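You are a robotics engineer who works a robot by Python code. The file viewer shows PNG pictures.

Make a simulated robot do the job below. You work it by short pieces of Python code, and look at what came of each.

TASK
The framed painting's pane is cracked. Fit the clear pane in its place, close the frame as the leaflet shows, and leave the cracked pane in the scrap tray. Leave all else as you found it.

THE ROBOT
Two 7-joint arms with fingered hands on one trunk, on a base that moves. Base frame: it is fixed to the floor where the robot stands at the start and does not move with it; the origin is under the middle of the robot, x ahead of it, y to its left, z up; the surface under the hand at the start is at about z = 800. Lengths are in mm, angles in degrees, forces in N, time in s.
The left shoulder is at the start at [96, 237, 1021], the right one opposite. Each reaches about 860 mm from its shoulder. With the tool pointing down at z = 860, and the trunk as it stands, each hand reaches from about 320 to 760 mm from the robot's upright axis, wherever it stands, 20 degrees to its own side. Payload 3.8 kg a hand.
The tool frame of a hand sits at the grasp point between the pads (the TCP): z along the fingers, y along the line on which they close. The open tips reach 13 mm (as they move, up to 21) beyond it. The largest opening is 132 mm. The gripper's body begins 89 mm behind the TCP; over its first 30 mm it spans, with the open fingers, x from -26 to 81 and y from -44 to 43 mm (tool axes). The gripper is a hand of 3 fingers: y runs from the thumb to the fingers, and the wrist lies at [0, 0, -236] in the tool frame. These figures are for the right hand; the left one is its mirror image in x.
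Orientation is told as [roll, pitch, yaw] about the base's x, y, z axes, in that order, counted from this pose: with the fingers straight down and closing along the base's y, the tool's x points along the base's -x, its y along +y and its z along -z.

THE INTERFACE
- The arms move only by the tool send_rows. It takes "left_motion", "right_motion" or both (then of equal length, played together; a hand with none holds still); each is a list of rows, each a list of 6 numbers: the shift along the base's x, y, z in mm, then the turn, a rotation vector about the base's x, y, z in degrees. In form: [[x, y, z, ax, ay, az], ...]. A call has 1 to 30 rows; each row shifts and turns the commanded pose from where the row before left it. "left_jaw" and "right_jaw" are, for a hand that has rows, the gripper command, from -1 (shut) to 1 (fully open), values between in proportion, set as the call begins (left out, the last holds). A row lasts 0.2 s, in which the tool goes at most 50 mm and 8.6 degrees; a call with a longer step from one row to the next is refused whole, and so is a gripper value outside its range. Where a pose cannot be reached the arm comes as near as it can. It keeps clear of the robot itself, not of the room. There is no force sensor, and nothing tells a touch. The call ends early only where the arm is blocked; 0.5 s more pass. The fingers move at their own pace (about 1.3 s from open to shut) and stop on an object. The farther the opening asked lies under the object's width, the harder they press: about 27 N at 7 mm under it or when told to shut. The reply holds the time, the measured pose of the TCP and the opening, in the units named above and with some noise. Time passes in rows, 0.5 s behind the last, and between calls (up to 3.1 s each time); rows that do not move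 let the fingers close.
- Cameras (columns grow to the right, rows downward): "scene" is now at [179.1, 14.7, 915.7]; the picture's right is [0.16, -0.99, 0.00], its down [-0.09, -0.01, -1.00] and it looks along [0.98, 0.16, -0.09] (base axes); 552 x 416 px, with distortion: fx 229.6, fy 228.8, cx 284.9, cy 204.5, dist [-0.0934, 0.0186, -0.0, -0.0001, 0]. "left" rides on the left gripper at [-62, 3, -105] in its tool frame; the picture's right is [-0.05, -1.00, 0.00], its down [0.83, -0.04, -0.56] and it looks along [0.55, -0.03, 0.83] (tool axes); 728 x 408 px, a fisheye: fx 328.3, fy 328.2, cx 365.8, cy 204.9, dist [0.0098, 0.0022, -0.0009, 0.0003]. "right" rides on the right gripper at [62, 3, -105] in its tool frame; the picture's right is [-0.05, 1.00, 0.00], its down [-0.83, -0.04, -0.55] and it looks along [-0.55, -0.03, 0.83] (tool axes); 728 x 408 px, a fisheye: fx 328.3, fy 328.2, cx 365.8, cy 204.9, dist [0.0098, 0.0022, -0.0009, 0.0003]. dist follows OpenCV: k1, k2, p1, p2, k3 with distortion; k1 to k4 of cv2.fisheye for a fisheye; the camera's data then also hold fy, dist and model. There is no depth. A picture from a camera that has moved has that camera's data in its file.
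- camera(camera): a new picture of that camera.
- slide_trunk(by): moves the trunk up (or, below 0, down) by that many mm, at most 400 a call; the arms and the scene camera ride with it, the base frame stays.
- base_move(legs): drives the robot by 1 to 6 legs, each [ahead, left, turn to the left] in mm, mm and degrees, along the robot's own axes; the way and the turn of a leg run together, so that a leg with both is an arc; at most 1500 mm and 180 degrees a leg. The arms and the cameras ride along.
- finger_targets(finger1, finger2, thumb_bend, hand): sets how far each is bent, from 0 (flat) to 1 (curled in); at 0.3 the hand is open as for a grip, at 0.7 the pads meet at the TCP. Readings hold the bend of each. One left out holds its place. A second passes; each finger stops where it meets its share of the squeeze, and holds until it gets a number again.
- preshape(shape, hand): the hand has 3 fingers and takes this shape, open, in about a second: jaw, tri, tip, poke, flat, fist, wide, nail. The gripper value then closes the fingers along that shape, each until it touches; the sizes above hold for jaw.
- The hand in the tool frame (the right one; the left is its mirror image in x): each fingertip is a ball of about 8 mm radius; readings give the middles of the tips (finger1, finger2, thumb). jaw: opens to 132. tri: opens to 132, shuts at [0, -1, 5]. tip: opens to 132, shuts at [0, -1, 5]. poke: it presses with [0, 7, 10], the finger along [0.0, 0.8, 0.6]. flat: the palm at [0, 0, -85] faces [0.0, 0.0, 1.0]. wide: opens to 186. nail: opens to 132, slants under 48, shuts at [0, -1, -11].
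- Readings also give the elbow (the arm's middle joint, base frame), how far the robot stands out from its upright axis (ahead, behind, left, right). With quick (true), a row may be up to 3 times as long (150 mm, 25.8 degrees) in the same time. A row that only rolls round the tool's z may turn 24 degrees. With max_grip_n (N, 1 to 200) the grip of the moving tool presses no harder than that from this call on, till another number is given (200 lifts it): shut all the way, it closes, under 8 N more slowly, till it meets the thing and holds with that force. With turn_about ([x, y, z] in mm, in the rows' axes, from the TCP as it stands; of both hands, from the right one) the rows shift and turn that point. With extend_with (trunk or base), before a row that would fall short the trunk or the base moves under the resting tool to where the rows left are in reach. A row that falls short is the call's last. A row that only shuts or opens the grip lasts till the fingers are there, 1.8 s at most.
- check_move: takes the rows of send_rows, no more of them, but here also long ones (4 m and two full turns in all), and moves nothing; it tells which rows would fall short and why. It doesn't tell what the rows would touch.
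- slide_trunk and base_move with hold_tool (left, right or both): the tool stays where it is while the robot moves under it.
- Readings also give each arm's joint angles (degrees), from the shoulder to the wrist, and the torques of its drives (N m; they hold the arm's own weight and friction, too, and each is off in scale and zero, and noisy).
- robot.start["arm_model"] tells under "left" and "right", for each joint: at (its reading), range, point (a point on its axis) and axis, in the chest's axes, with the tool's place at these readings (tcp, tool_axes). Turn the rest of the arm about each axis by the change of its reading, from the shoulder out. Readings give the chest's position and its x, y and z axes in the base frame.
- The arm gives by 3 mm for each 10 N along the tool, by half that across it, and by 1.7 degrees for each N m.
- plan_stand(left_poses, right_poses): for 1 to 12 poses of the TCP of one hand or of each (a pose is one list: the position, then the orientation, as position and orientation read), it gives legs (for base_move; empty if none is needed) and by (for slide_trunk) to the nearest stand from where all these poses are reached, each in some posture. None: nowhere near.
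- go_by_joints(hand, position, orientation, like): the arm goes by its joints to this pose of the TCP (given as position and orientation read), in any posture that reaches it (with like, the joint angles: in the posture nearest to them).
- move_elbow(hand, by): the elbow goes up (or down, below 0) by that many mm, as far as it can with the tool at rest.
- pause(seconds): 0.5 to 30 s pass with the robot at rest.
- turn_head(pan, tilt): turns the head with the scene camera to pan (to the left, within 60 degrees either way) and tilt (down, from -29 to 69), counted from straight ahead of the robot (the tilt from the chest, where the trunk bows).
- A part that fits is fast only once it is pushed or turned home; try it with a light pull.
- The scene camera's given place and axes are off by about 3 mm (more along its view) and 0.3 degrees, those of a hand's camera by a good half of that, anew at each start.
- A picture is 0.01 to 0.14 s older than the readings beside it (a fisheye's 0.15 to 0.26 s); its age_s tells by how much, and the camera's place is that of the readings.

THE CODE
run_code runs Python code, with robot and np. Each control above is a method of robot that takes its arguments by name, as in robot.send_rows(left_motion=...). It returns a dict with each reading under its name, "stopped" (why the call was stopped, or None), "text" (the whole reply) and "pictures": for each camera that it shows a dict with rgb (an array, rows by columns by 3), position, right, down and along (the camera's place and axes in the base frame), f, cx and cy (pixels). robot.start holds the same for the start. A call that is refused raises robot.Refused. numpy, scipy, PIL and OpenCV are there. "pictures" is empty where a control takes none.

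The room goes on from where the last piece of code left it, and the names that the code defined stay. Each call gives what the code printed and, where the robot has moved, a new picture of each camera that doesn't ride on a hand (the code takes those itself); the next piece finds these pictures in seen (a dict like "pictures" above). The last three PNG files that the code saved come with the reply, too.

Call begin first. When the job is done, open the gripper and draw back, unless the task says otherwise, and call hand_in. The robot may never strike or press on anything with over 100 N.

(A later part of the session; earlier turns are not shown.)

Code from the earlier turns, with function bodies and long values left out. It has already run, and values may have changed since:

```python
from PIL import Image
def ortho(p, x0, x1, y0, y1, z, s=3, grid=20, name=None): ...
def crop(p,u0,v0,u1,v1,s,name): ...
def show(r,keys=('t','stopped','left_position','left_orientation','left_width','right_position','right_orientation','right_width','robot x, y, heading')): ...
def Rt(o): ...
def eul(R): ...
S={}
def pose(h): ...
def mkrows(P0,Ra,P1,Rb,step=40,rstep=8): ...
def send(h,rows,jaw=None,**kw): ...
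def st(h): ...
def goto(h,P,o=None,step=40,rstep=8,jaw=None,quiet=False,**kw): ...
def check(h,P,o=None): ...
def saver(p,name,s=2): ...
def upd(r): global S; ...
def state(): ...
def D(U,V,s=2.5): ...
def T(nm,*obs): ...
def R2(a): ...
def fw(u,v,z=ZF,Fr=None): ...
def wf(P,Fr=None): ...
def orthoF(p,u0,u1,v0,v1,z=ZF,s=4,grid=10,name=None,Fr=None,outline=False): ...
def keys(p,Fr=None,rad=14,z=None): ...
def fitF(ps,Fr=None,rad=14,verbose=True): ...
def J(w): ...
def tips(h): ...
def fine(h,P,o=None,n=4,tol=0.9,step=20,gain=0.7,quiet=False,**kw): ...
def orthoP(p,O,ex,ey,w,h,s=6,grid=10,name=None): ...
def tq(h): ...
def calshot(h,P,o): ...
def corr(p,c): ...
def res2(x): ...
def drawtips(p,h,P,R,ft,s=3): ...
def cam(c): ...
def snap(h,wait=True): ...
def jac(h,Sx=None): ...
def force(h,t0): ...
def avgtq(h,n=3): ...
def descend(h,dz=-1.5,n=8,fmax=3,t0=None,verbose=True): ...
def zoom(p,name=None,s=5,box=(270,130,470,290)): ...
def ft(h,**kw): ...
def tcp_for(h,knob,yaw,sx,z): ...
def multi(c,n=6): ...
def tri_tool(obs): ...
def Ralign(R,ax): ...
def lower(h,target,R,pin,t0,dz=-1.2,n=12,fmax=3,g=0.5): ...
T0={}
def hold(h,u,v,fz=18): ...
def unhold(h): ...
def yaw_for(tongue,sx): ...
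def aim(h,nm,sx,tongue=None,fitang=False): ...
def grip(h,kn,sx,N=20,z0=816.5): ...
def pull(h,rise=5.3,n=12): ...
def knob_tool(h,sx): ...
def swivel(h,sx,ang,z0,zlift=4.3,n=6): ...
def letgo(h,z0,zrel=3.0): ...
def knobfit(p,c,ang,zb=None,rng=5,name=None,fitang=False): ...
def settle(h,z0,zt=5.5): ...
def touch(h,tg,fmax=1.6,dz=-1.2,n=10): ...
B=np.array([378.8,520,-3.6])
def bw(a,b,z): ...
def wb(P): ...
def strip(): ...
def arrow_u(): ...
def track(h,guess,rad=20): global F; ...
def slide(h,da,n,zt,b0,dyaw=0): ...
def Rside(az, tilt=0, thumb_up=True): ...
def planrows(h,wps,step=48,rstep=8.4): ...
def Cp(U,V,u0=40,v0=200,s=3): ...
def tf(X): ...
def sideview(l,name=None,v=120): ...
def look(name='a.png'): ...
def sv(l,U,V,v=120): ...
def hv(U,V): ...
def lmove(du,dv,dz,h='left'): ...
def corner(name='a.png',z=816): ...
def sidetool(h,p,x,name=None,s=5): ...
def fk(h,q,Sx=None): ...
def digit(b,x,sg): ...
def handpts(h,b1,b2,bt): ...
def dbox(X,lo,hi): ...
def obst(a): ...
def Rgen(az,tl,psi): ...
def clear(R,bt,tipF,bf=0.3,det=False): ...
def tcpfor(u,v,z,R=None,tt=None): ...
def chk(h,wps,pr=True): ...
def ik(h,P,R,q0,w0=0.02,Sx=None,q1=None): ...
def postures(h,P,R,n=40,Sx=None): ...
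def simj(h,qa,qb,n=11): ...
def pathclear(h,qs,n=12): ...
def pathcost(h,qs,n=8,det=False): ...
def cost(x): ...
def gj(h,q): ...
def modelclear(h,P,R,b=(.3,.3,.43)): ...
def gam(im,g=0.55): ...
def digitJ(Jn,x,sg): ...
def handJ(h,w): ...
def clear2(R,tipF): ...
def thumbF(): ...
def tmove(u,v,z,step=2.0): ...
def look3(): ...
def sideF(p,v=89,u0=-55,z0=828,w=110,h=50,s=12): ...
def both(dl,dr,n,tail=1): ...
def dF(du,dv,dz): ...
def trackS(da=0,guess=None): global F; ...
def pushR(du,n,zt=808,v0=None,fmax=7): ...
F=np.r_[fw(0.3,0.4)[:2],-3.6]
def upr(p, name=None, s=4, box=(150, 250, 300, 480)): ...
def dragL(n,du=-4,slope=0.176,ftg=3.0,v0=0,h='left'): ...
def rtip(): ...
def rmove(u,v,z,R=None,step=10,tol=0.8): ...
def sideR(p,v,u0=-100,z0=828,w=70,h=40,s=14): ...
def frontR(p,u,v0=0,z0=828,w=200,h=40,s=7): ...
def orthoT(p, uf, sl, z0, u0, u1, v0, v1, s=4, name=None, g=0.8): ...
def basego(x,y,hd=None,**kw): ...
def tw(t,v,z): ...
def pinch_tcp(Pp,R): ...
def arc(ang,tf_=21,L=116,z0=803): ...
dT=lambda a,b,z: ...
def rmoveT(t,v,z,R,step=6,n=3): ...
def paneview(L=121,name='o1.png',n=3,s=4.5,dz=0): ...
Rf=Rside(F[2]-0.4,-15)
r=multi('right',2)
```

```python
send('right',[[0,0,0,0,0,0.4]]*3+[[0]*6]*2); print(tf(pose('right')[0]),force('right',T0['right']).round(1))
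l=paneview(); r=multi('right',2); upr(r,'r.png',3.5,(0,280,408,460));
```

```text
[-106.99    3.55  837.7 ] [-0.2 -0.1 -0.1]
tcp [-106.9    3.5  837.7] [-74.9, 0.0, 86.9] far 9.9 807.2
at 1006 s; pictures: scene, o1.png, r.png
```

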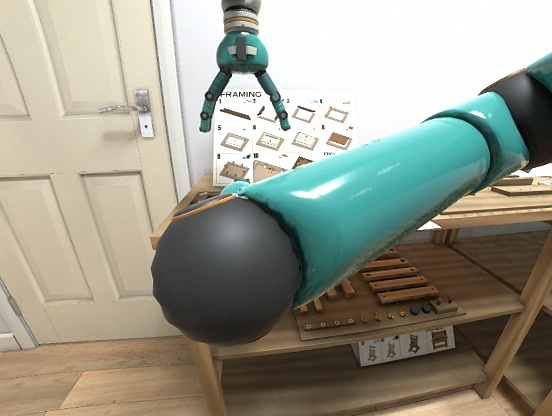

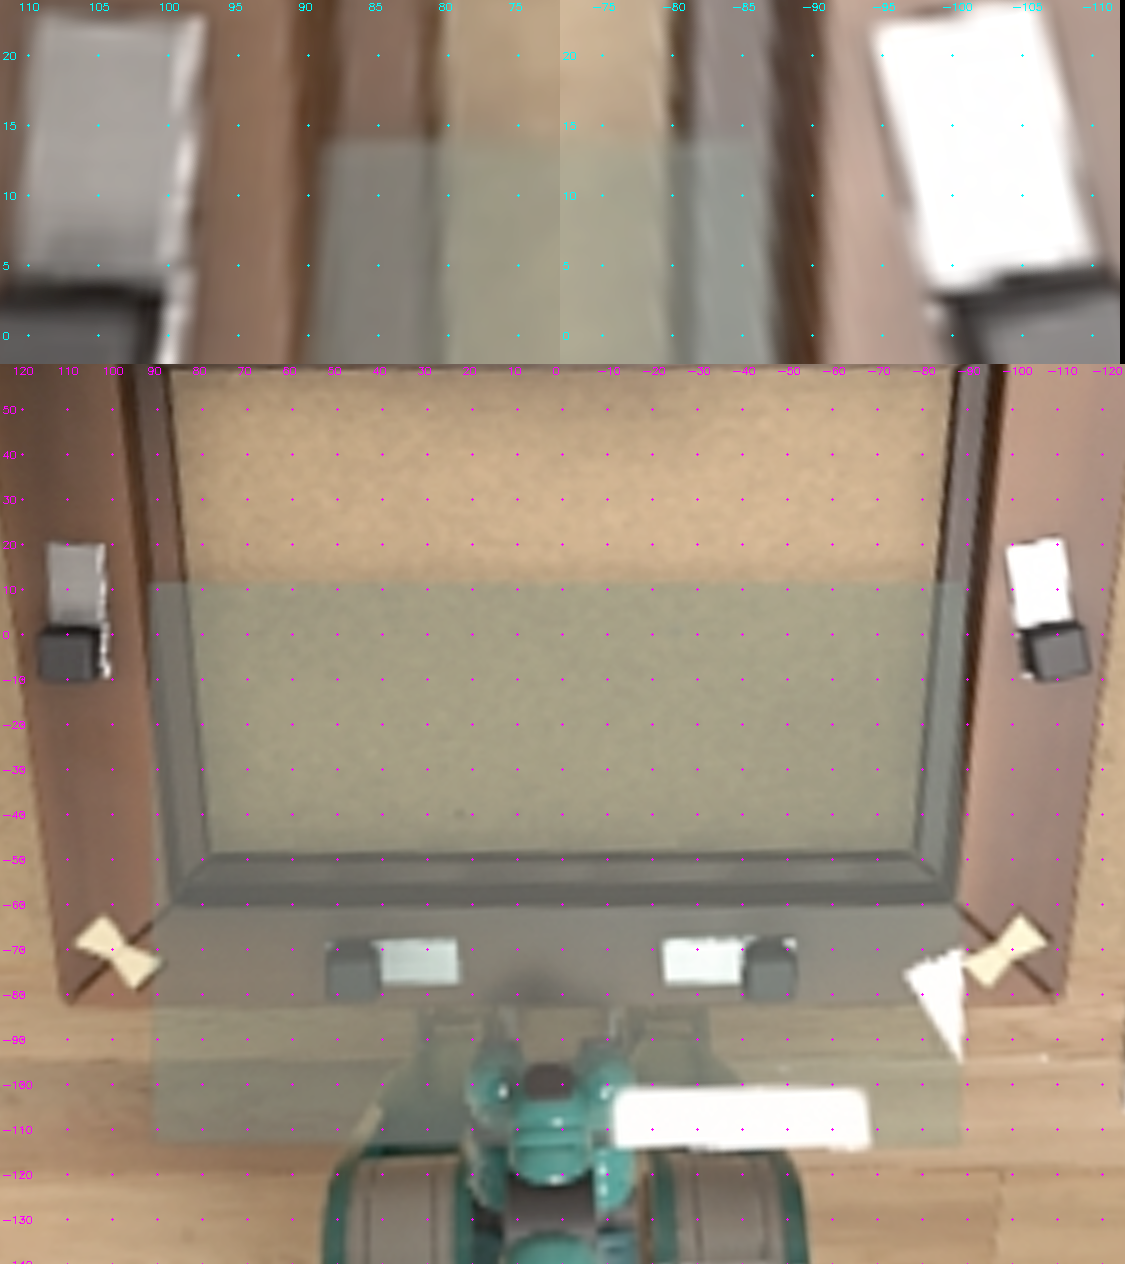

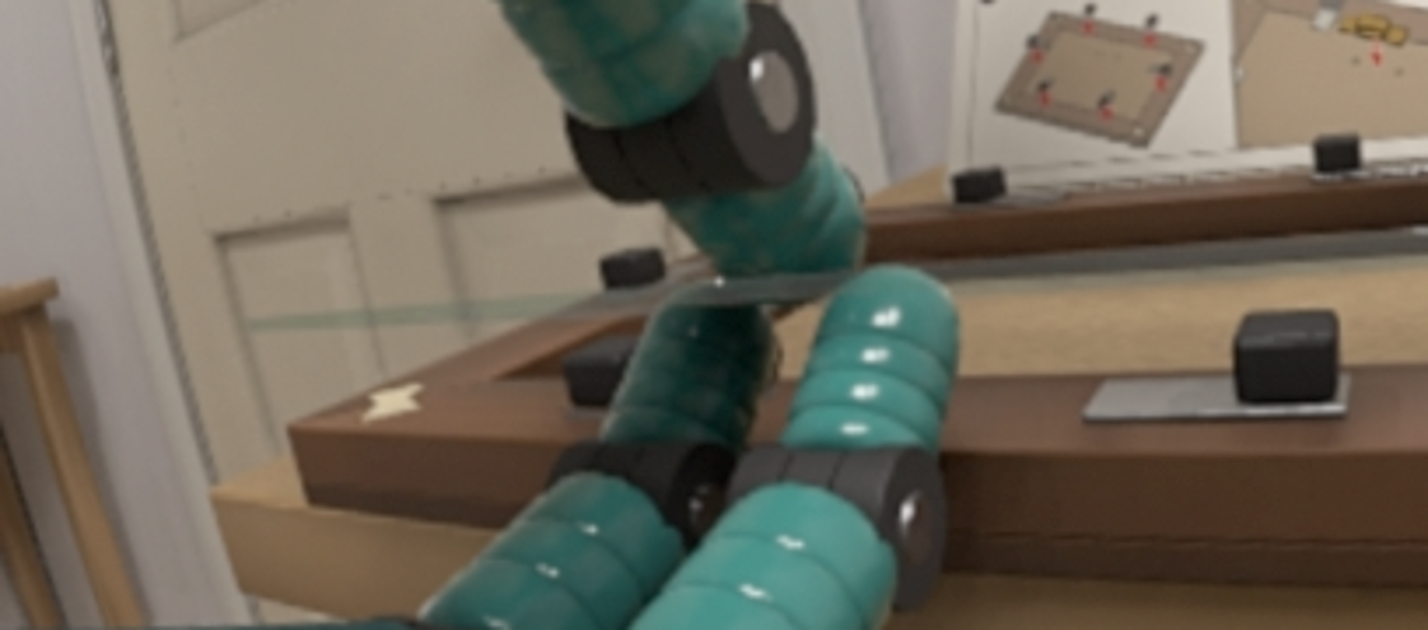

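```python
send('right',[list(np.r_[dF(0,-0.4,-0.9),0,0,0])]*2+[[0]*6])
send('right',[[0]*6]*2,jaw=J(5)); send('right',[[0]*6]*3,jaw=J(14)); print([tf(t).round(1) for t in tips('right')])
send('right',[list(np.r_[dF(-5,0,0.8),0,0,0])]*8+[[0]*6]); st('right')
state(); l=multi('left',3); orthoT(l,11.5,0.245,807.2,-140,70,-125,125,s=4.5,name='o1.png'); r=multi('right',2); upr(r,'r.png',3.5,(0,280,408,460));
```

```text
[array([-106.6,  -10. ,  821. ]), array([-106.4,   13.4,  820.3]), array([-99.8,   1.4, 850.5])]
right 1011.0 [326.2, 544.6, 842.6] [-74.9, 0.1, 87.0] w 14.7 q [88.1, 26.7, -95.2, 121.6, -12.2, -115.1, -72.7] elb [205.4, 287.4, 963.6]
at 1011 s; pictures: scene, o1.png, r.png
```

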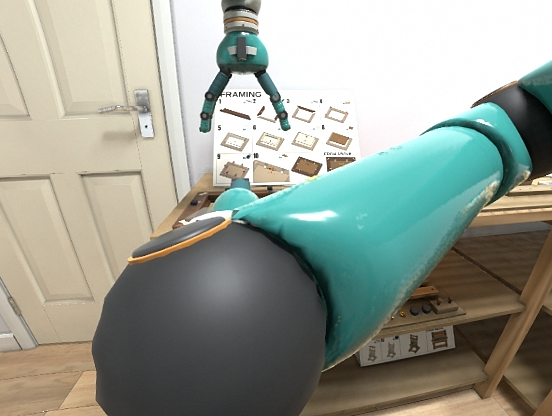

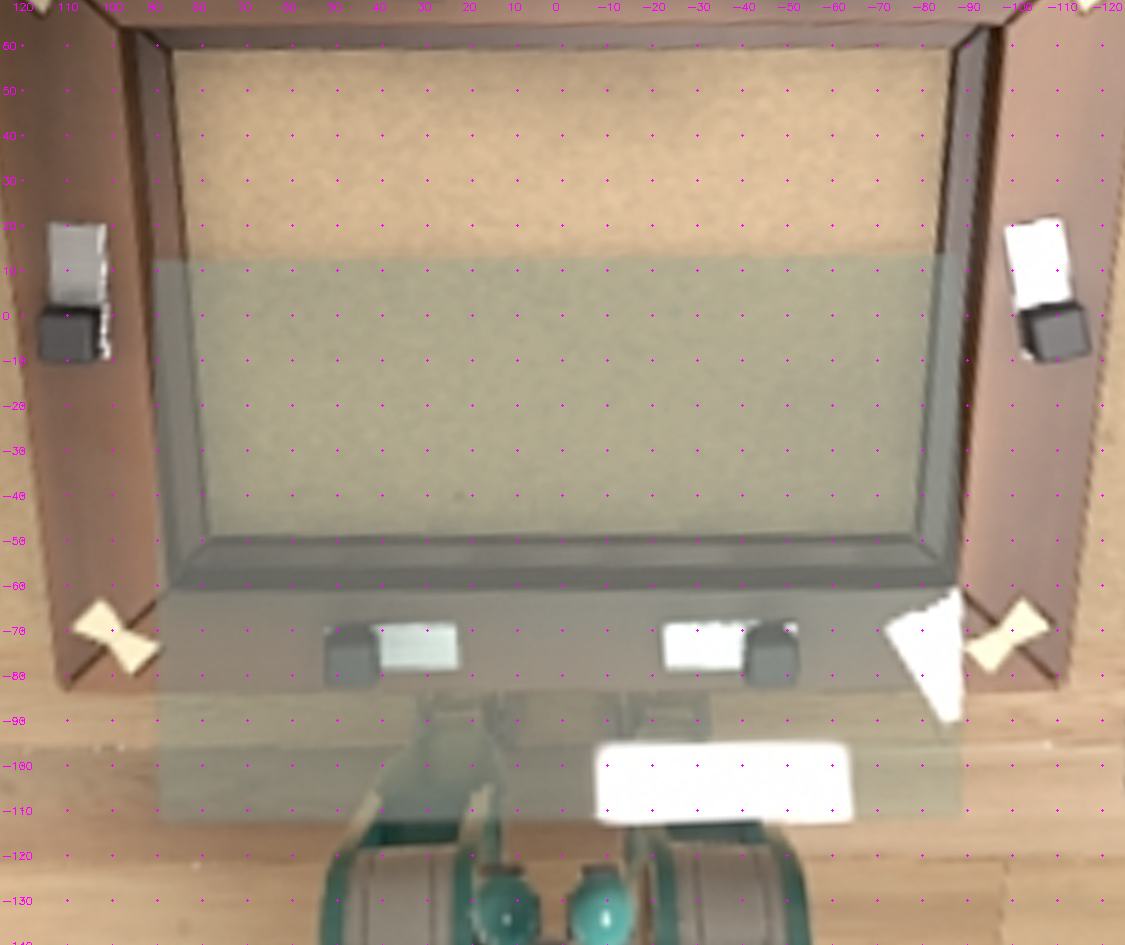

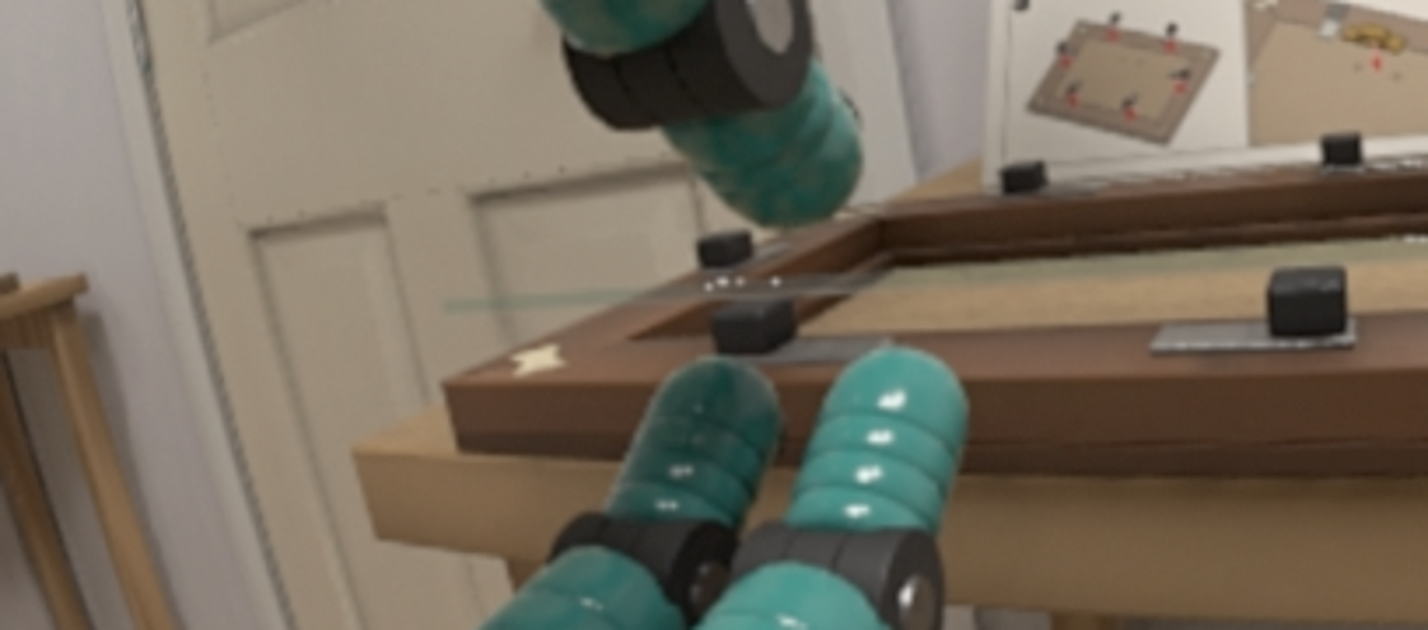

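```python
oL=[0,0,F[2]-4.6]
goto('left',fw(-23,0,900),oL,step=30,quiet=True); goto('left',fw(-23,0,845),oL,step=20,quiet=True); fine('left',fw(-23,0,836),oL,step=6)
touch('left',fw(-23,0,830),fmax=1.4,dz=-1.0,n=12)
dragL(7,du=4.5,slope=0.085,ftg=2.0,v0=-0.5)
state(); l=multi('left',3); orthoT(l,44,0.178,807.2,-110,70,-110,110,s=5,name='o1.png'); r=multi('right',2); upr(r,'r.png',3.5,(0,280,408,460));
```

```text
left 1017.5 [449.1, 535.7, 835.3] [0.0, 0.0, -8.7] w 132.1 q [109.6, 26.3, -75.6, 57.1, -91.3, 86.8, -41.2] elb [263.9, 767.6, 1090.3]
touch [449.3, 535.1, 827.8] [0.94 0.23 2.48] err [-0.66  0.69]
[-20.3   0.6 827.7] [-0.6 -0.2  1.4]
[-15.8   0.2 828.8] [-0.8 -0.2  1.9]
[-10.9  -2.2 826.9] [-0.4 -0.2  1.6]
[ -6.9  -1.  827.8] [-0.4 -0.2  2.2]
[ -3.   -0.3 826.3] [-0.7 -0.   1. ]
[  2.7   0.4 827.6] [-0.9 -0.2  2. ]
[  6.9  -2.  827.3] [-0.6 -0.5  1.3]
at 1030 s; pictures: scene, o1.png, r.png
```

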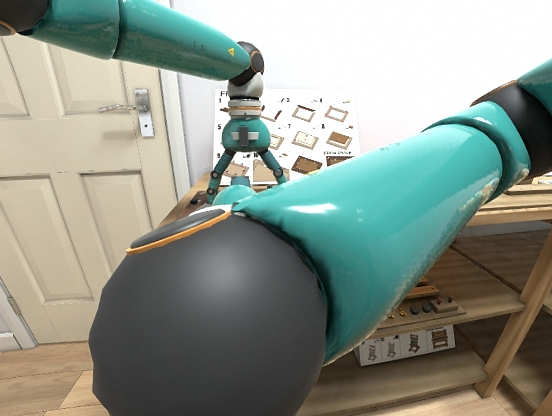

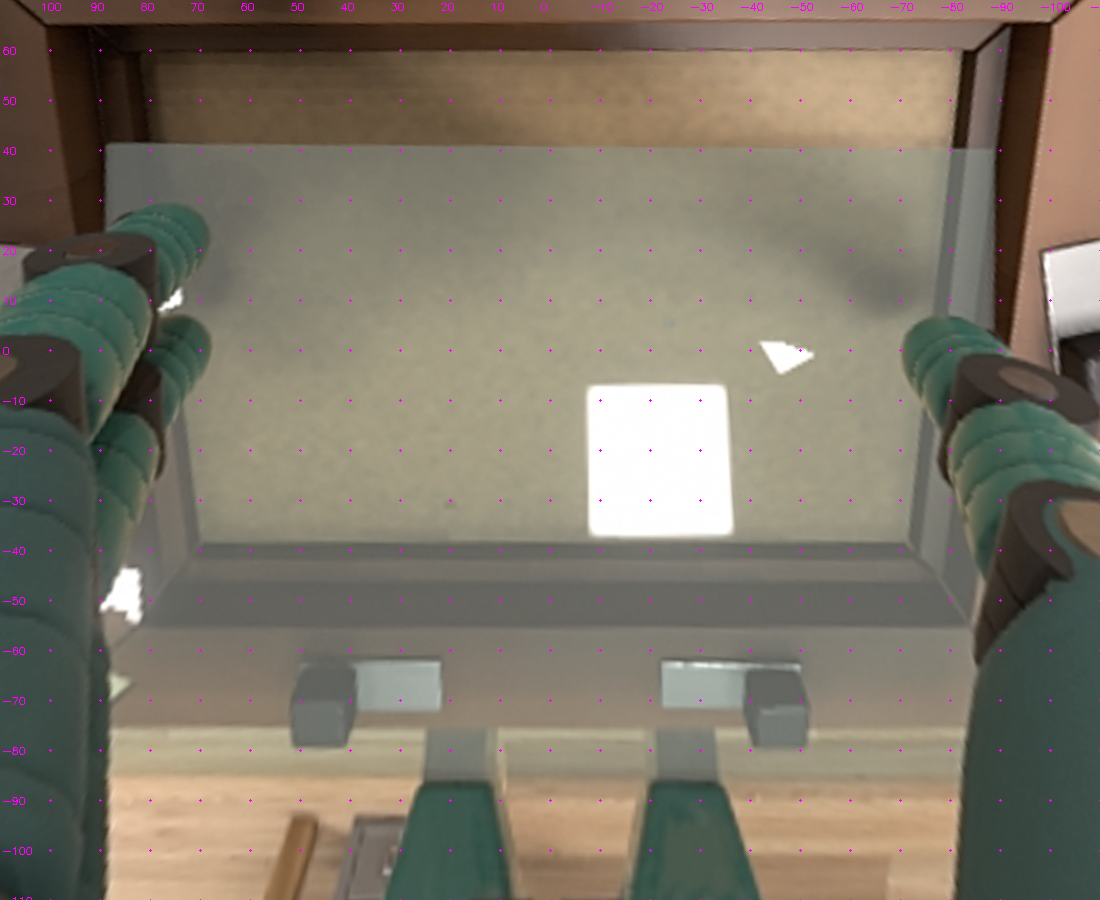

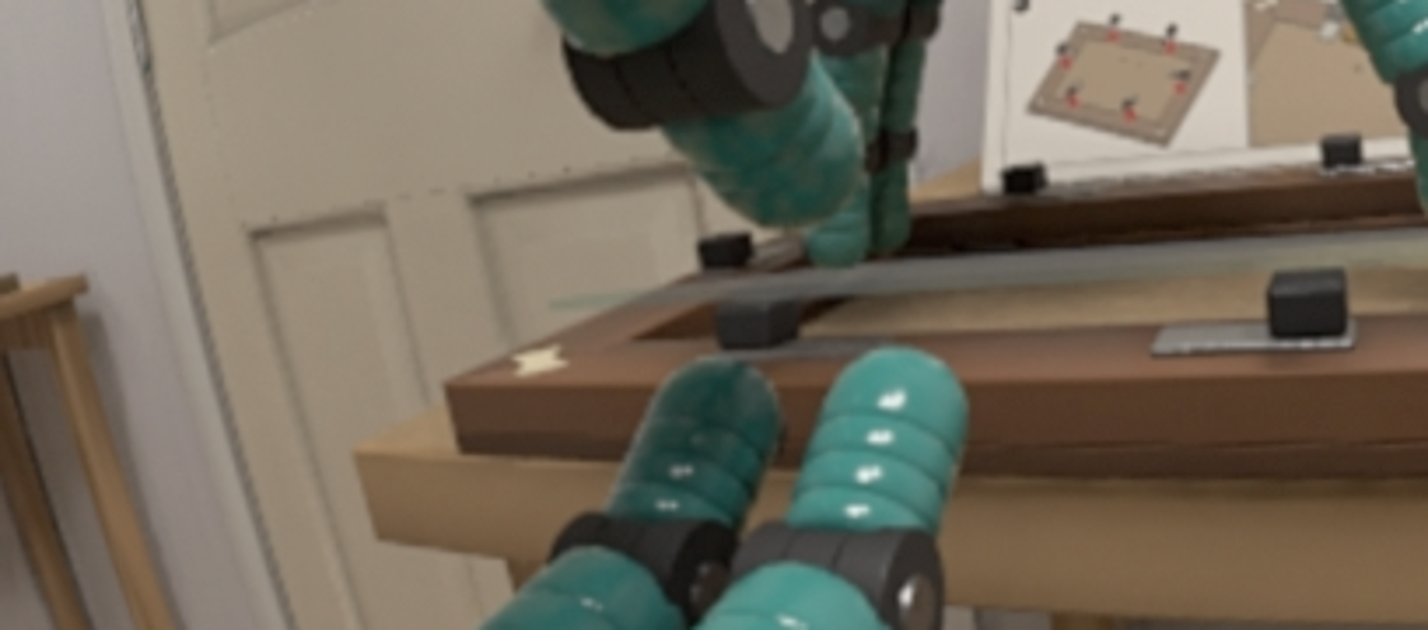

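```python
dragL(4,du=3.6,slope=0.06,ftg=1.8,v0=-0.5)
state(); l=multi('left',3); orthoT(l,54,0.09,807.2,-110,70,-110,110,s=5,name='o1.png'); r=multi('right',2); upr(r,'r.png',3.5,(0,280,408,460));
```

```text
[  9.6  -1.2 825.5] [-1.  -0.4  1.6]
[ 12.9  -0.1 825.2] [-0.9  0.1  1.9]
[ 18.   -1.3 825.8] [-1.1 -0.2  1.7]
[ 22.2  -1.  826.9] [-1.  -0.2  0.2]
at 1033 s; pictures: scene, o1.png, r.png
```

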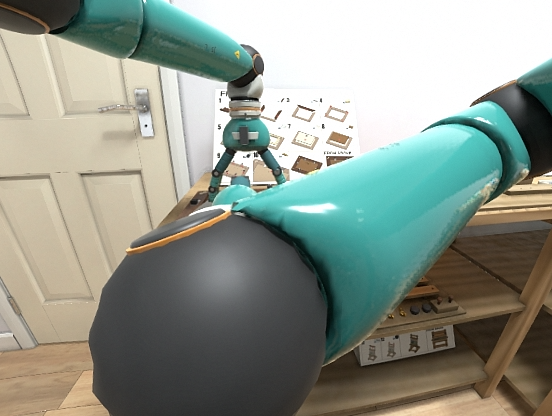

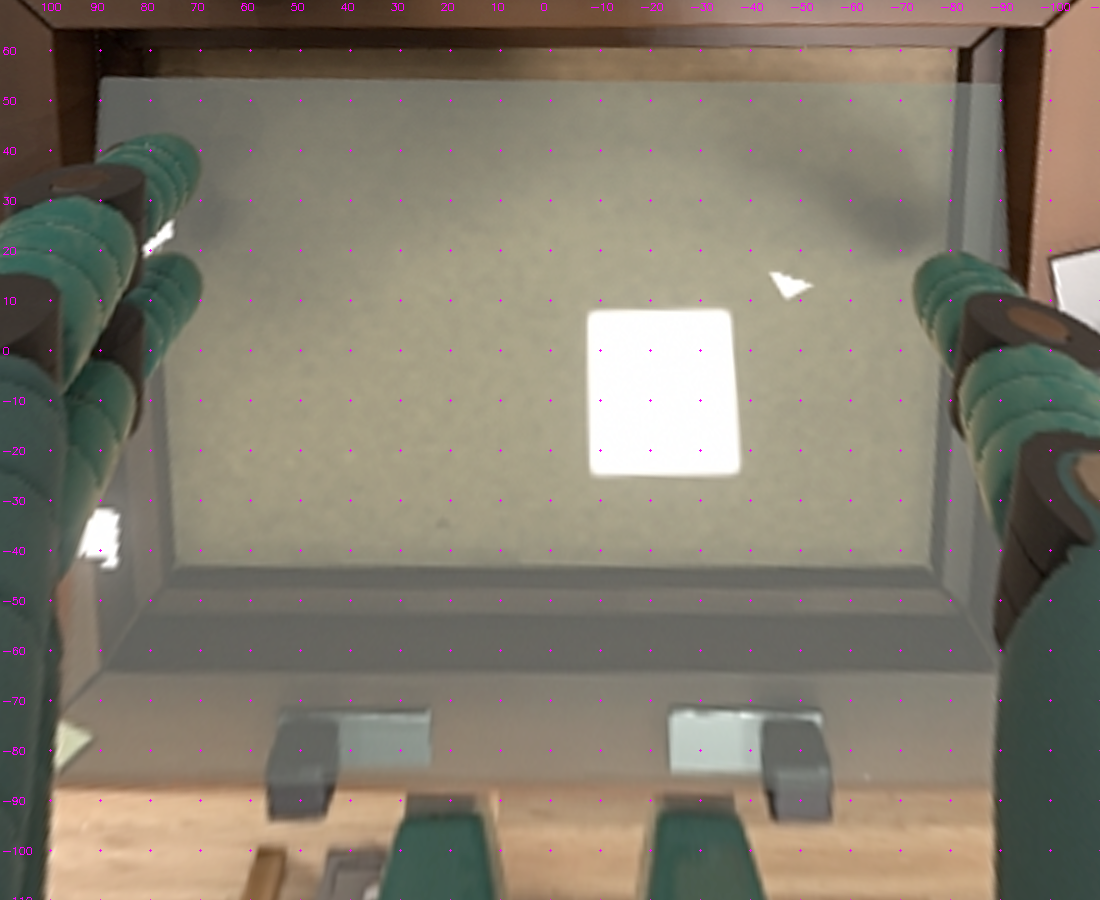

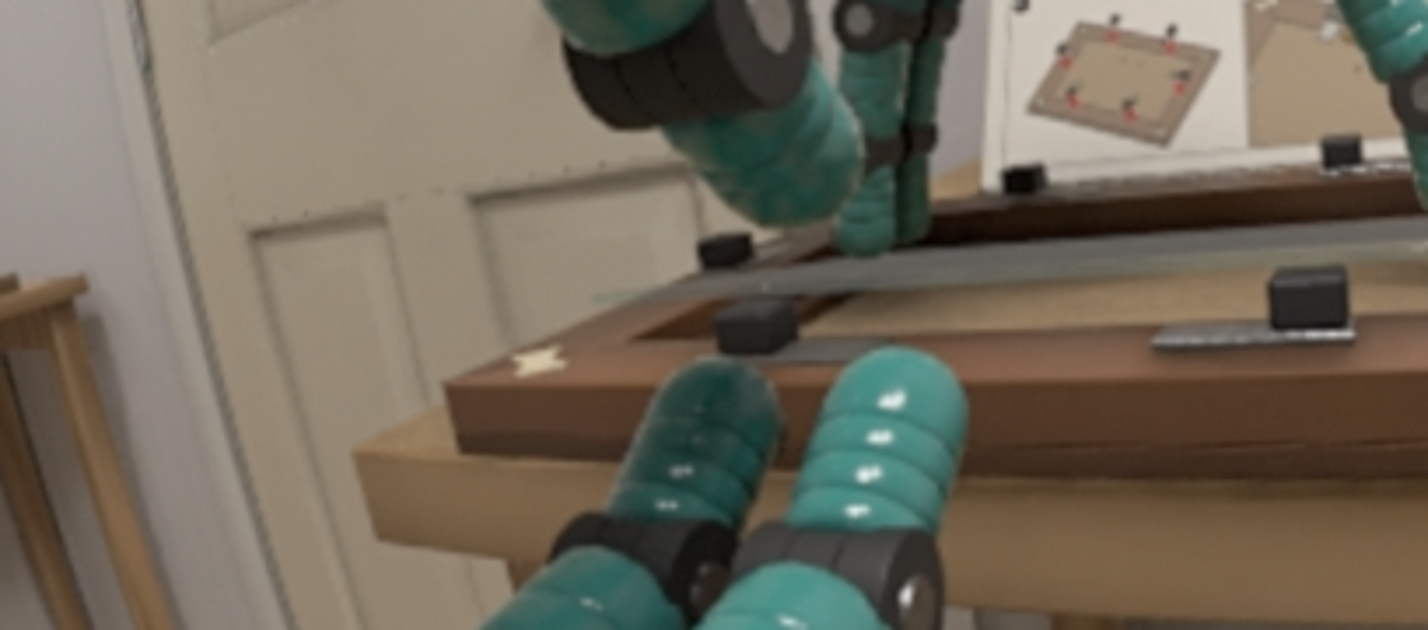

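```python
dragL(2,du=1.8,slope=0.3,ftg=1.8,v0=-0.5)
state(); l=multi('left',3); orthoT(l,56,0.09,807.2,-110,70,-110,110,s=5,name='o1.png'); r=multi('right',2); upr(r,'r.png',3.5,(0,280,408,460));
```

```text
[ 22.7  -0.5 825.7] [-0.9 -0.7  1.1]
[ 27.    0.6 823.7] [-0.6 -0.3 -0.8]
at 1035 s; pictures: scene, o1.png, r.png
```

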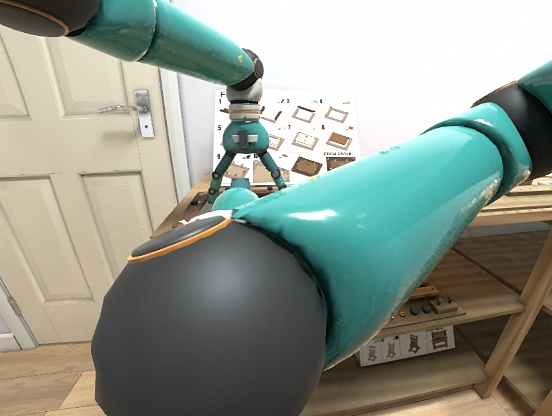

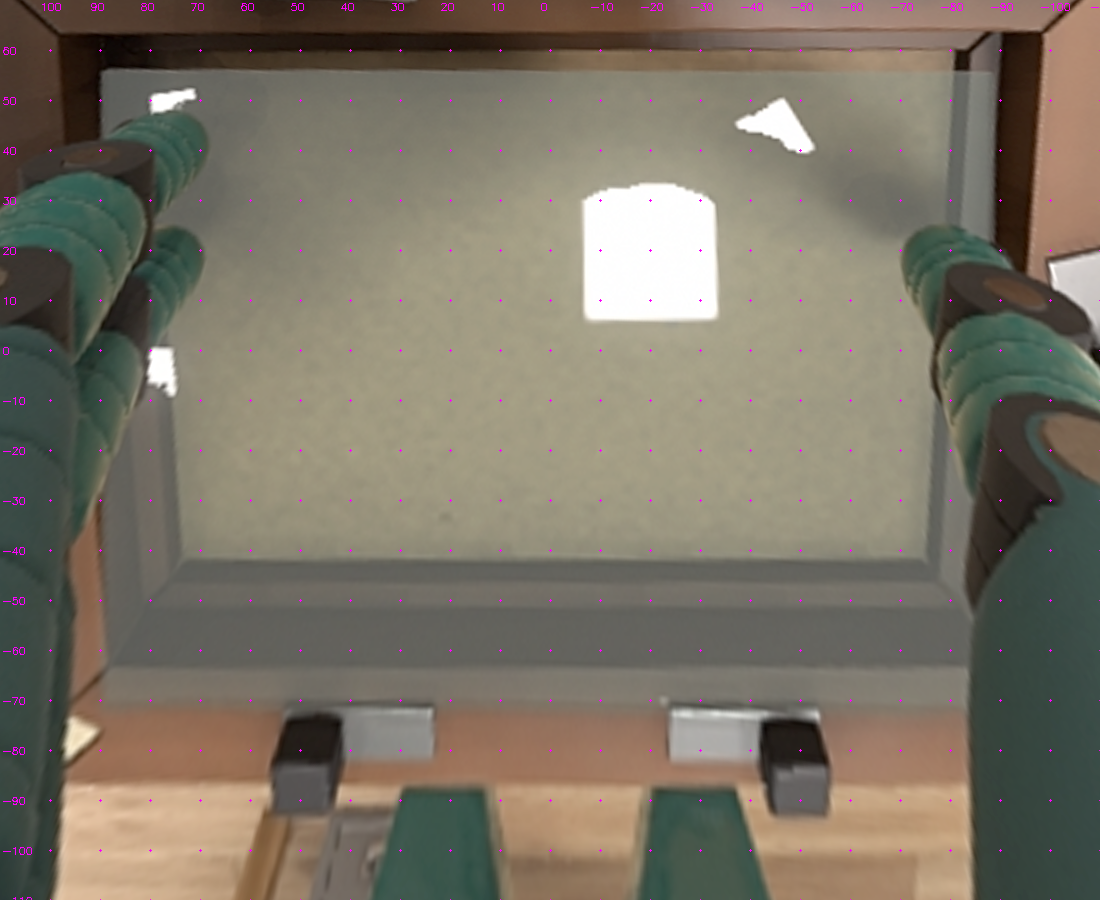

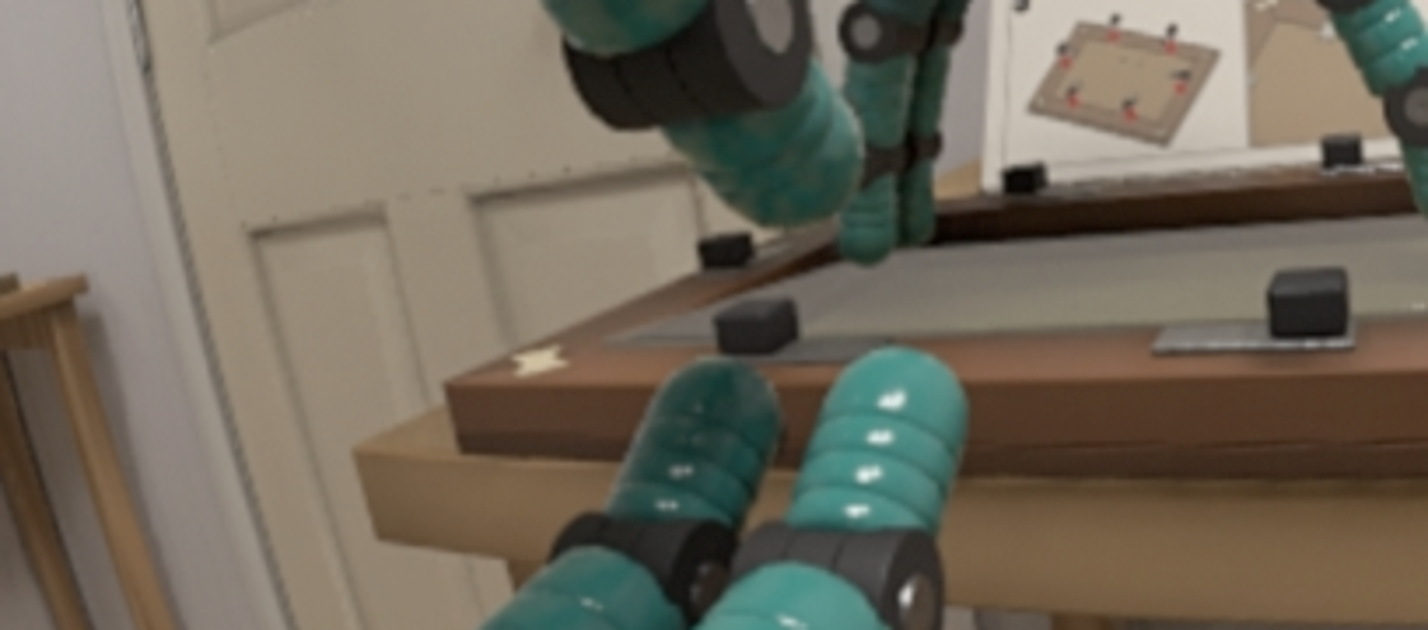

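```python
send('left',[[0,0,3,0,0,0]]*2+[[0]*6]); fine('left',fw(18,0,829),oL,step=6)
touch('left',fw(18,0,823),fmax=1.4,dz=-0.9,n=12)
dragL(4,du=2.3,slope=0.03,ftg=2.0,v0=0)
state(); l=multi('left',3); orthoT(l,64,0.0,807.2,-110,75,-110,110,s=5,name='o1.png'); r=multi('right',2); upr(r,'r.png',3.5,(0,280,408,460));
```

```text
left 1037.7 [491.4, 531.7, 829.7] [0.0, 0.0, -8.1] w 131.6 q [111.1, 15.7, -74.7, 31.7, -91.9, 86.4, -55.5] elb [251.3, 710.0, 1082.6]
touch [491.3, 531.9, 822.1] [-0.4  -0.29  2.92] err [0.44 0.25]
[ 19.5   1.6 824. ] [-0.6 -0.2  3.7]
[ 23.    2.9 822.4] [-0.6  0.1  2.4]
[ 24.1   0.1 822.3] [-0.7  0.4  1.2]
[ 26.   -1.  822.2] [-0.3 -0.1  2.4]
at 1047 s; pictures: scene, o1.png, r.png
```

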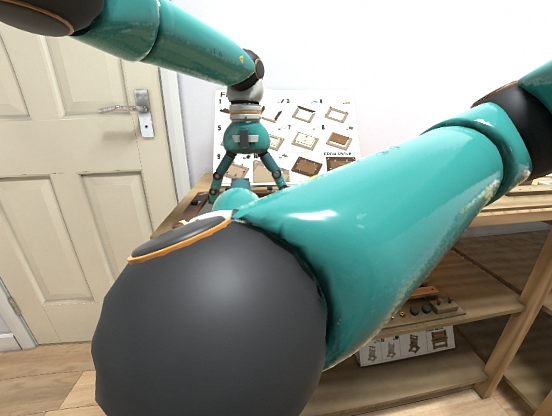

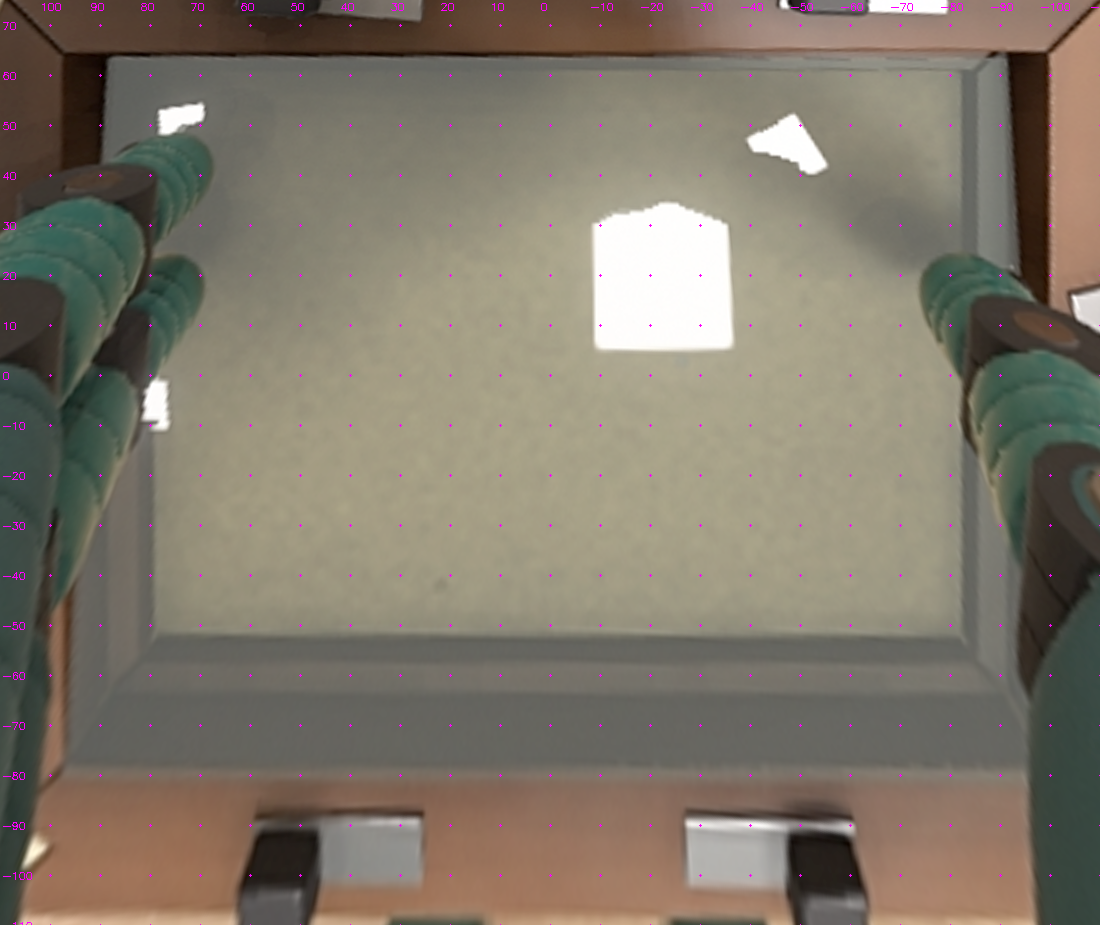

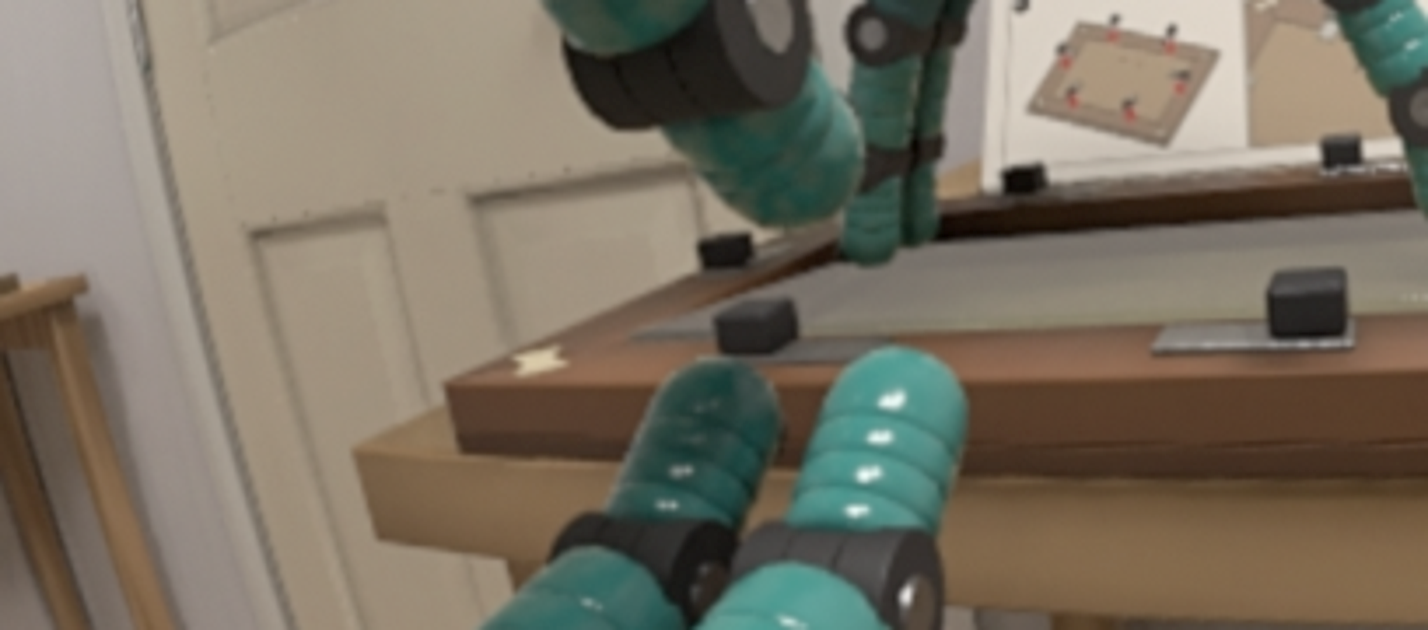

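```python
dragL(2,du=1.6,slope=0.03,ftg=2.0,v0=0)
state(); l=multi('left',3); orthoT(l,64,0.0,807.2,-110,75,-110,110,s=5,name='o1.png'); r=multi('right',2); upr(r,'r.png',3.5,(0,280,408,460));
```

```text
[ 27.5  -0.7 821.8] [-0.4 -0.2  0.9]
[ 29.    1.4 821.2] [-0.3 -0.4  0.5]
at 1050 s; pictures: scene, o1.png, r.png
```

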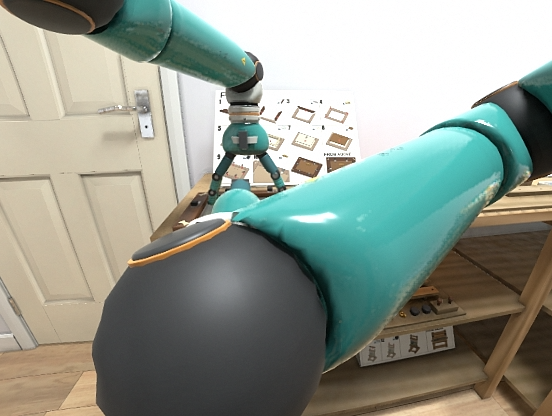

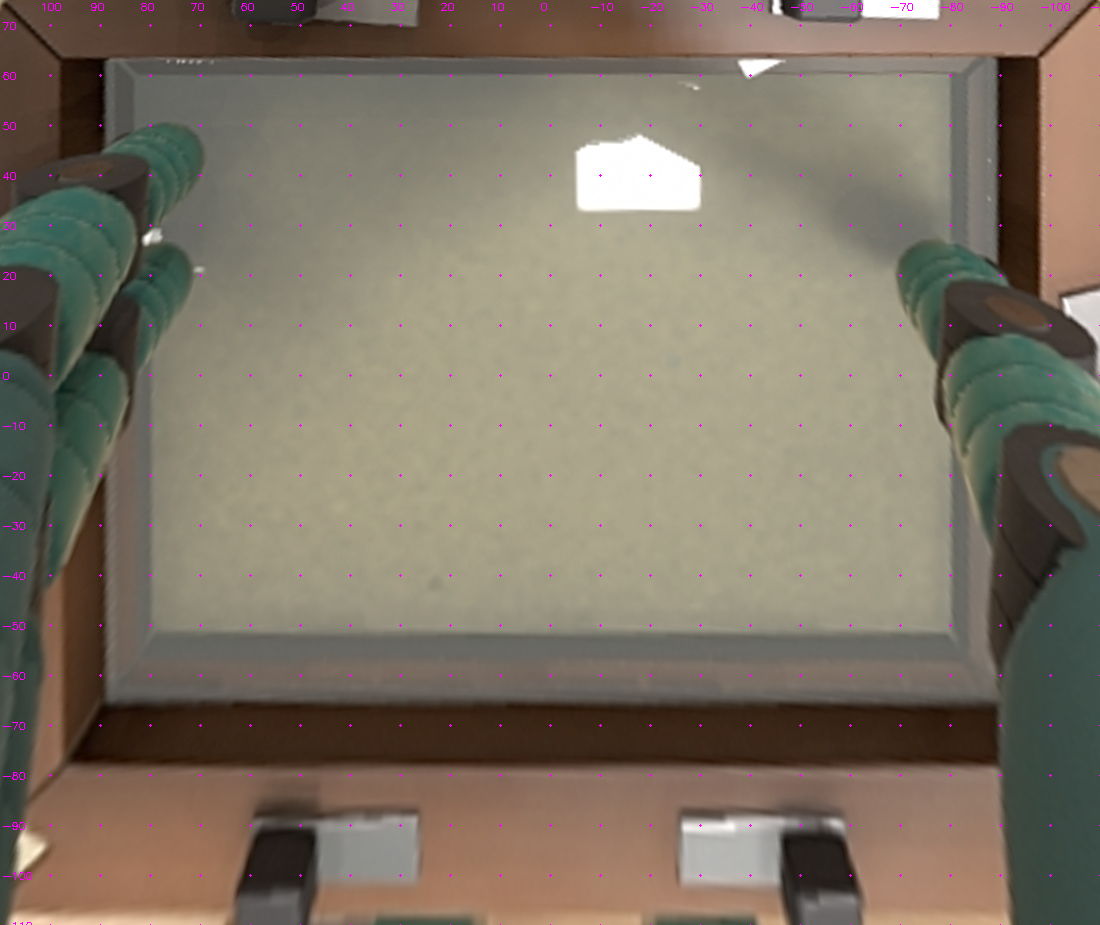

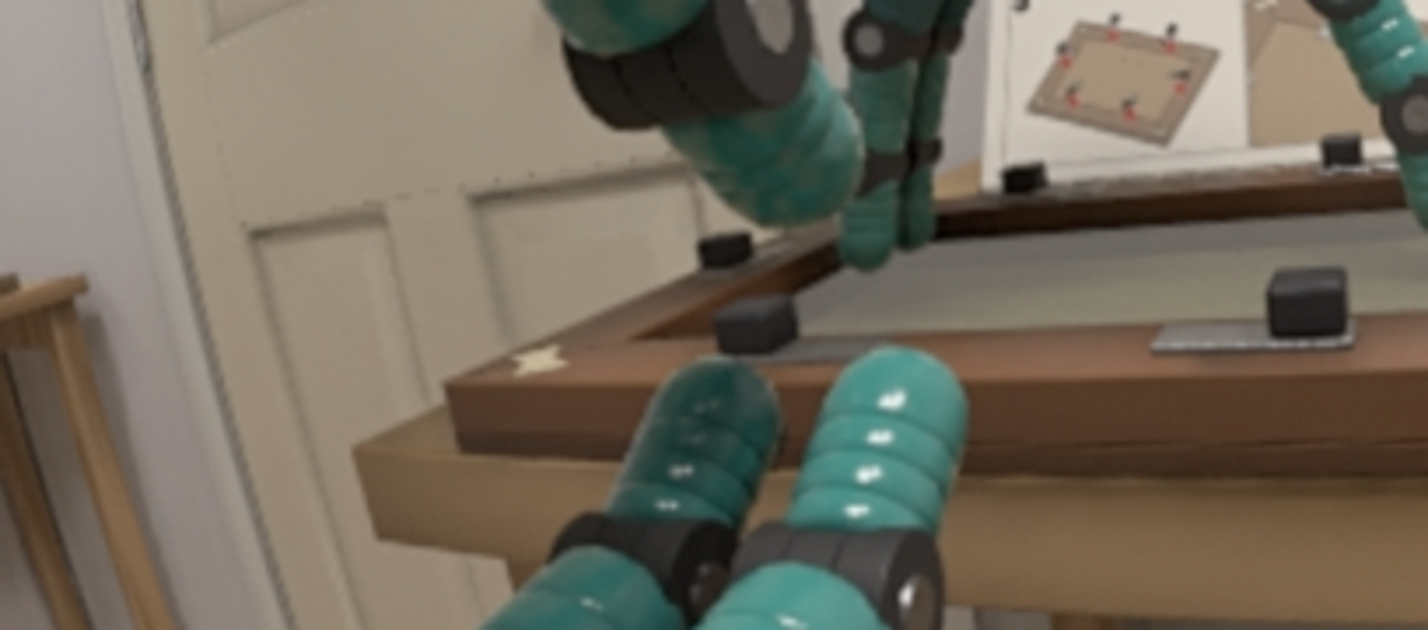

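```python
send('left',[[0,0,5,0,0,0]]*2+[[0,0,20,0,0,0]]*3)
Rk=Rside(B[2],0)
wps=[(bw(-75,-100,845),Rside(B[2],-8)),(bw(-85,-215,830),Rk),(bw(-80,-215,803),Rk)]
r_=chk('right',wps)
send('right',planrows('right',wps,step=25),jaw=J(24)); st('right')
wps=[(bw(70,-100,930),Rt([0,0,B[2]-4.6])),(bw(50,-215,920),Rt([0,0,B[2]-4.6]))]
r_=chk('left',wps+[(bw(30,-215,818),Rt([0,0,B[2]-4.6])),(bw(110,-215,818),Rt([0,0,B[2]-4.6]))])
```

```text
3 every row is in reach
right 1053.9 [286.2, 311.5, 803.1] [-90.1, -0.1, 86.3] w 24.5 q [55.9, 65.1, -94.4, 128.3, -59.0, -94.9, -64.2] elb [40.0, 65.2, 955.1]
4 left hand would fall short: row 1, 2, 3, 4 (row 1: the arm is stretched; short by 68.0 mm and 0.0 degrees; no clear posture reaches the last pose from here; it does with
at 1054 s; pictures: scene
```

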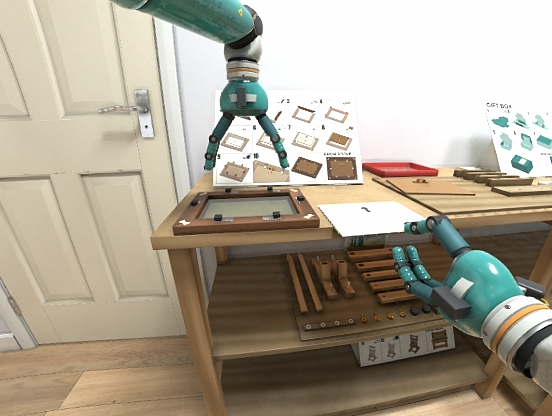

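```python
basego(-150,400)
wps=[(bw(-80,-215,803),Rk)]; chk('right',wps); send('right',planrows('right',wps,step=30)); st('right')
oB=[0,0,B[2]-4.6]
wps=[(bw(50,-215,930),Rt([0,0,B[2]]))]
r_=chk('left',wps+[(bw(30,-215,818),Rt(oB)),(bw(120,-215,818),Rt(oB))])
send('left',planrows('left',wps,step=35)); st('left')
def benchview(name='o1.png',a0=-70,a1=130,z=804.5):
    state(); l=multi('left',2); Image.fromarray(gam(orthoF(l,a0,a1,-330,-100,z=z,s=4.5,grid=10,Fr=B),0.9)).save(name); return l
l=benchview()
```

```text
base None [-148.0, 397.8, -3.2]
2 every row is in reach
right 1057.9 [285.6, 310.2, 802.8] [-89.9, -0.1, 86.0] w 24.5 q [50.0, 32.8, -82.5, 118.7, -61.7, -97.3, -89.1] elb [53.6, 30.0, 831.8]
3 left hand would fall short: row 3 (row 3: the arm is stretched; short by 15.0 mm and 0.0 degrees; the last pose is in reach with the trunk moved by -50.0 mm; with extend_
left 1059.3 [418.0, 301.0, 930.5] [0.1, 0.2, -3.5] w 132.2 q [120.6, 21.1, -75.9, 54.9, -83.7, 92.9, -30.2] elb [257.2, 553.4, 1148.9]
at 1060 s; pictures: scene, o1.png
```

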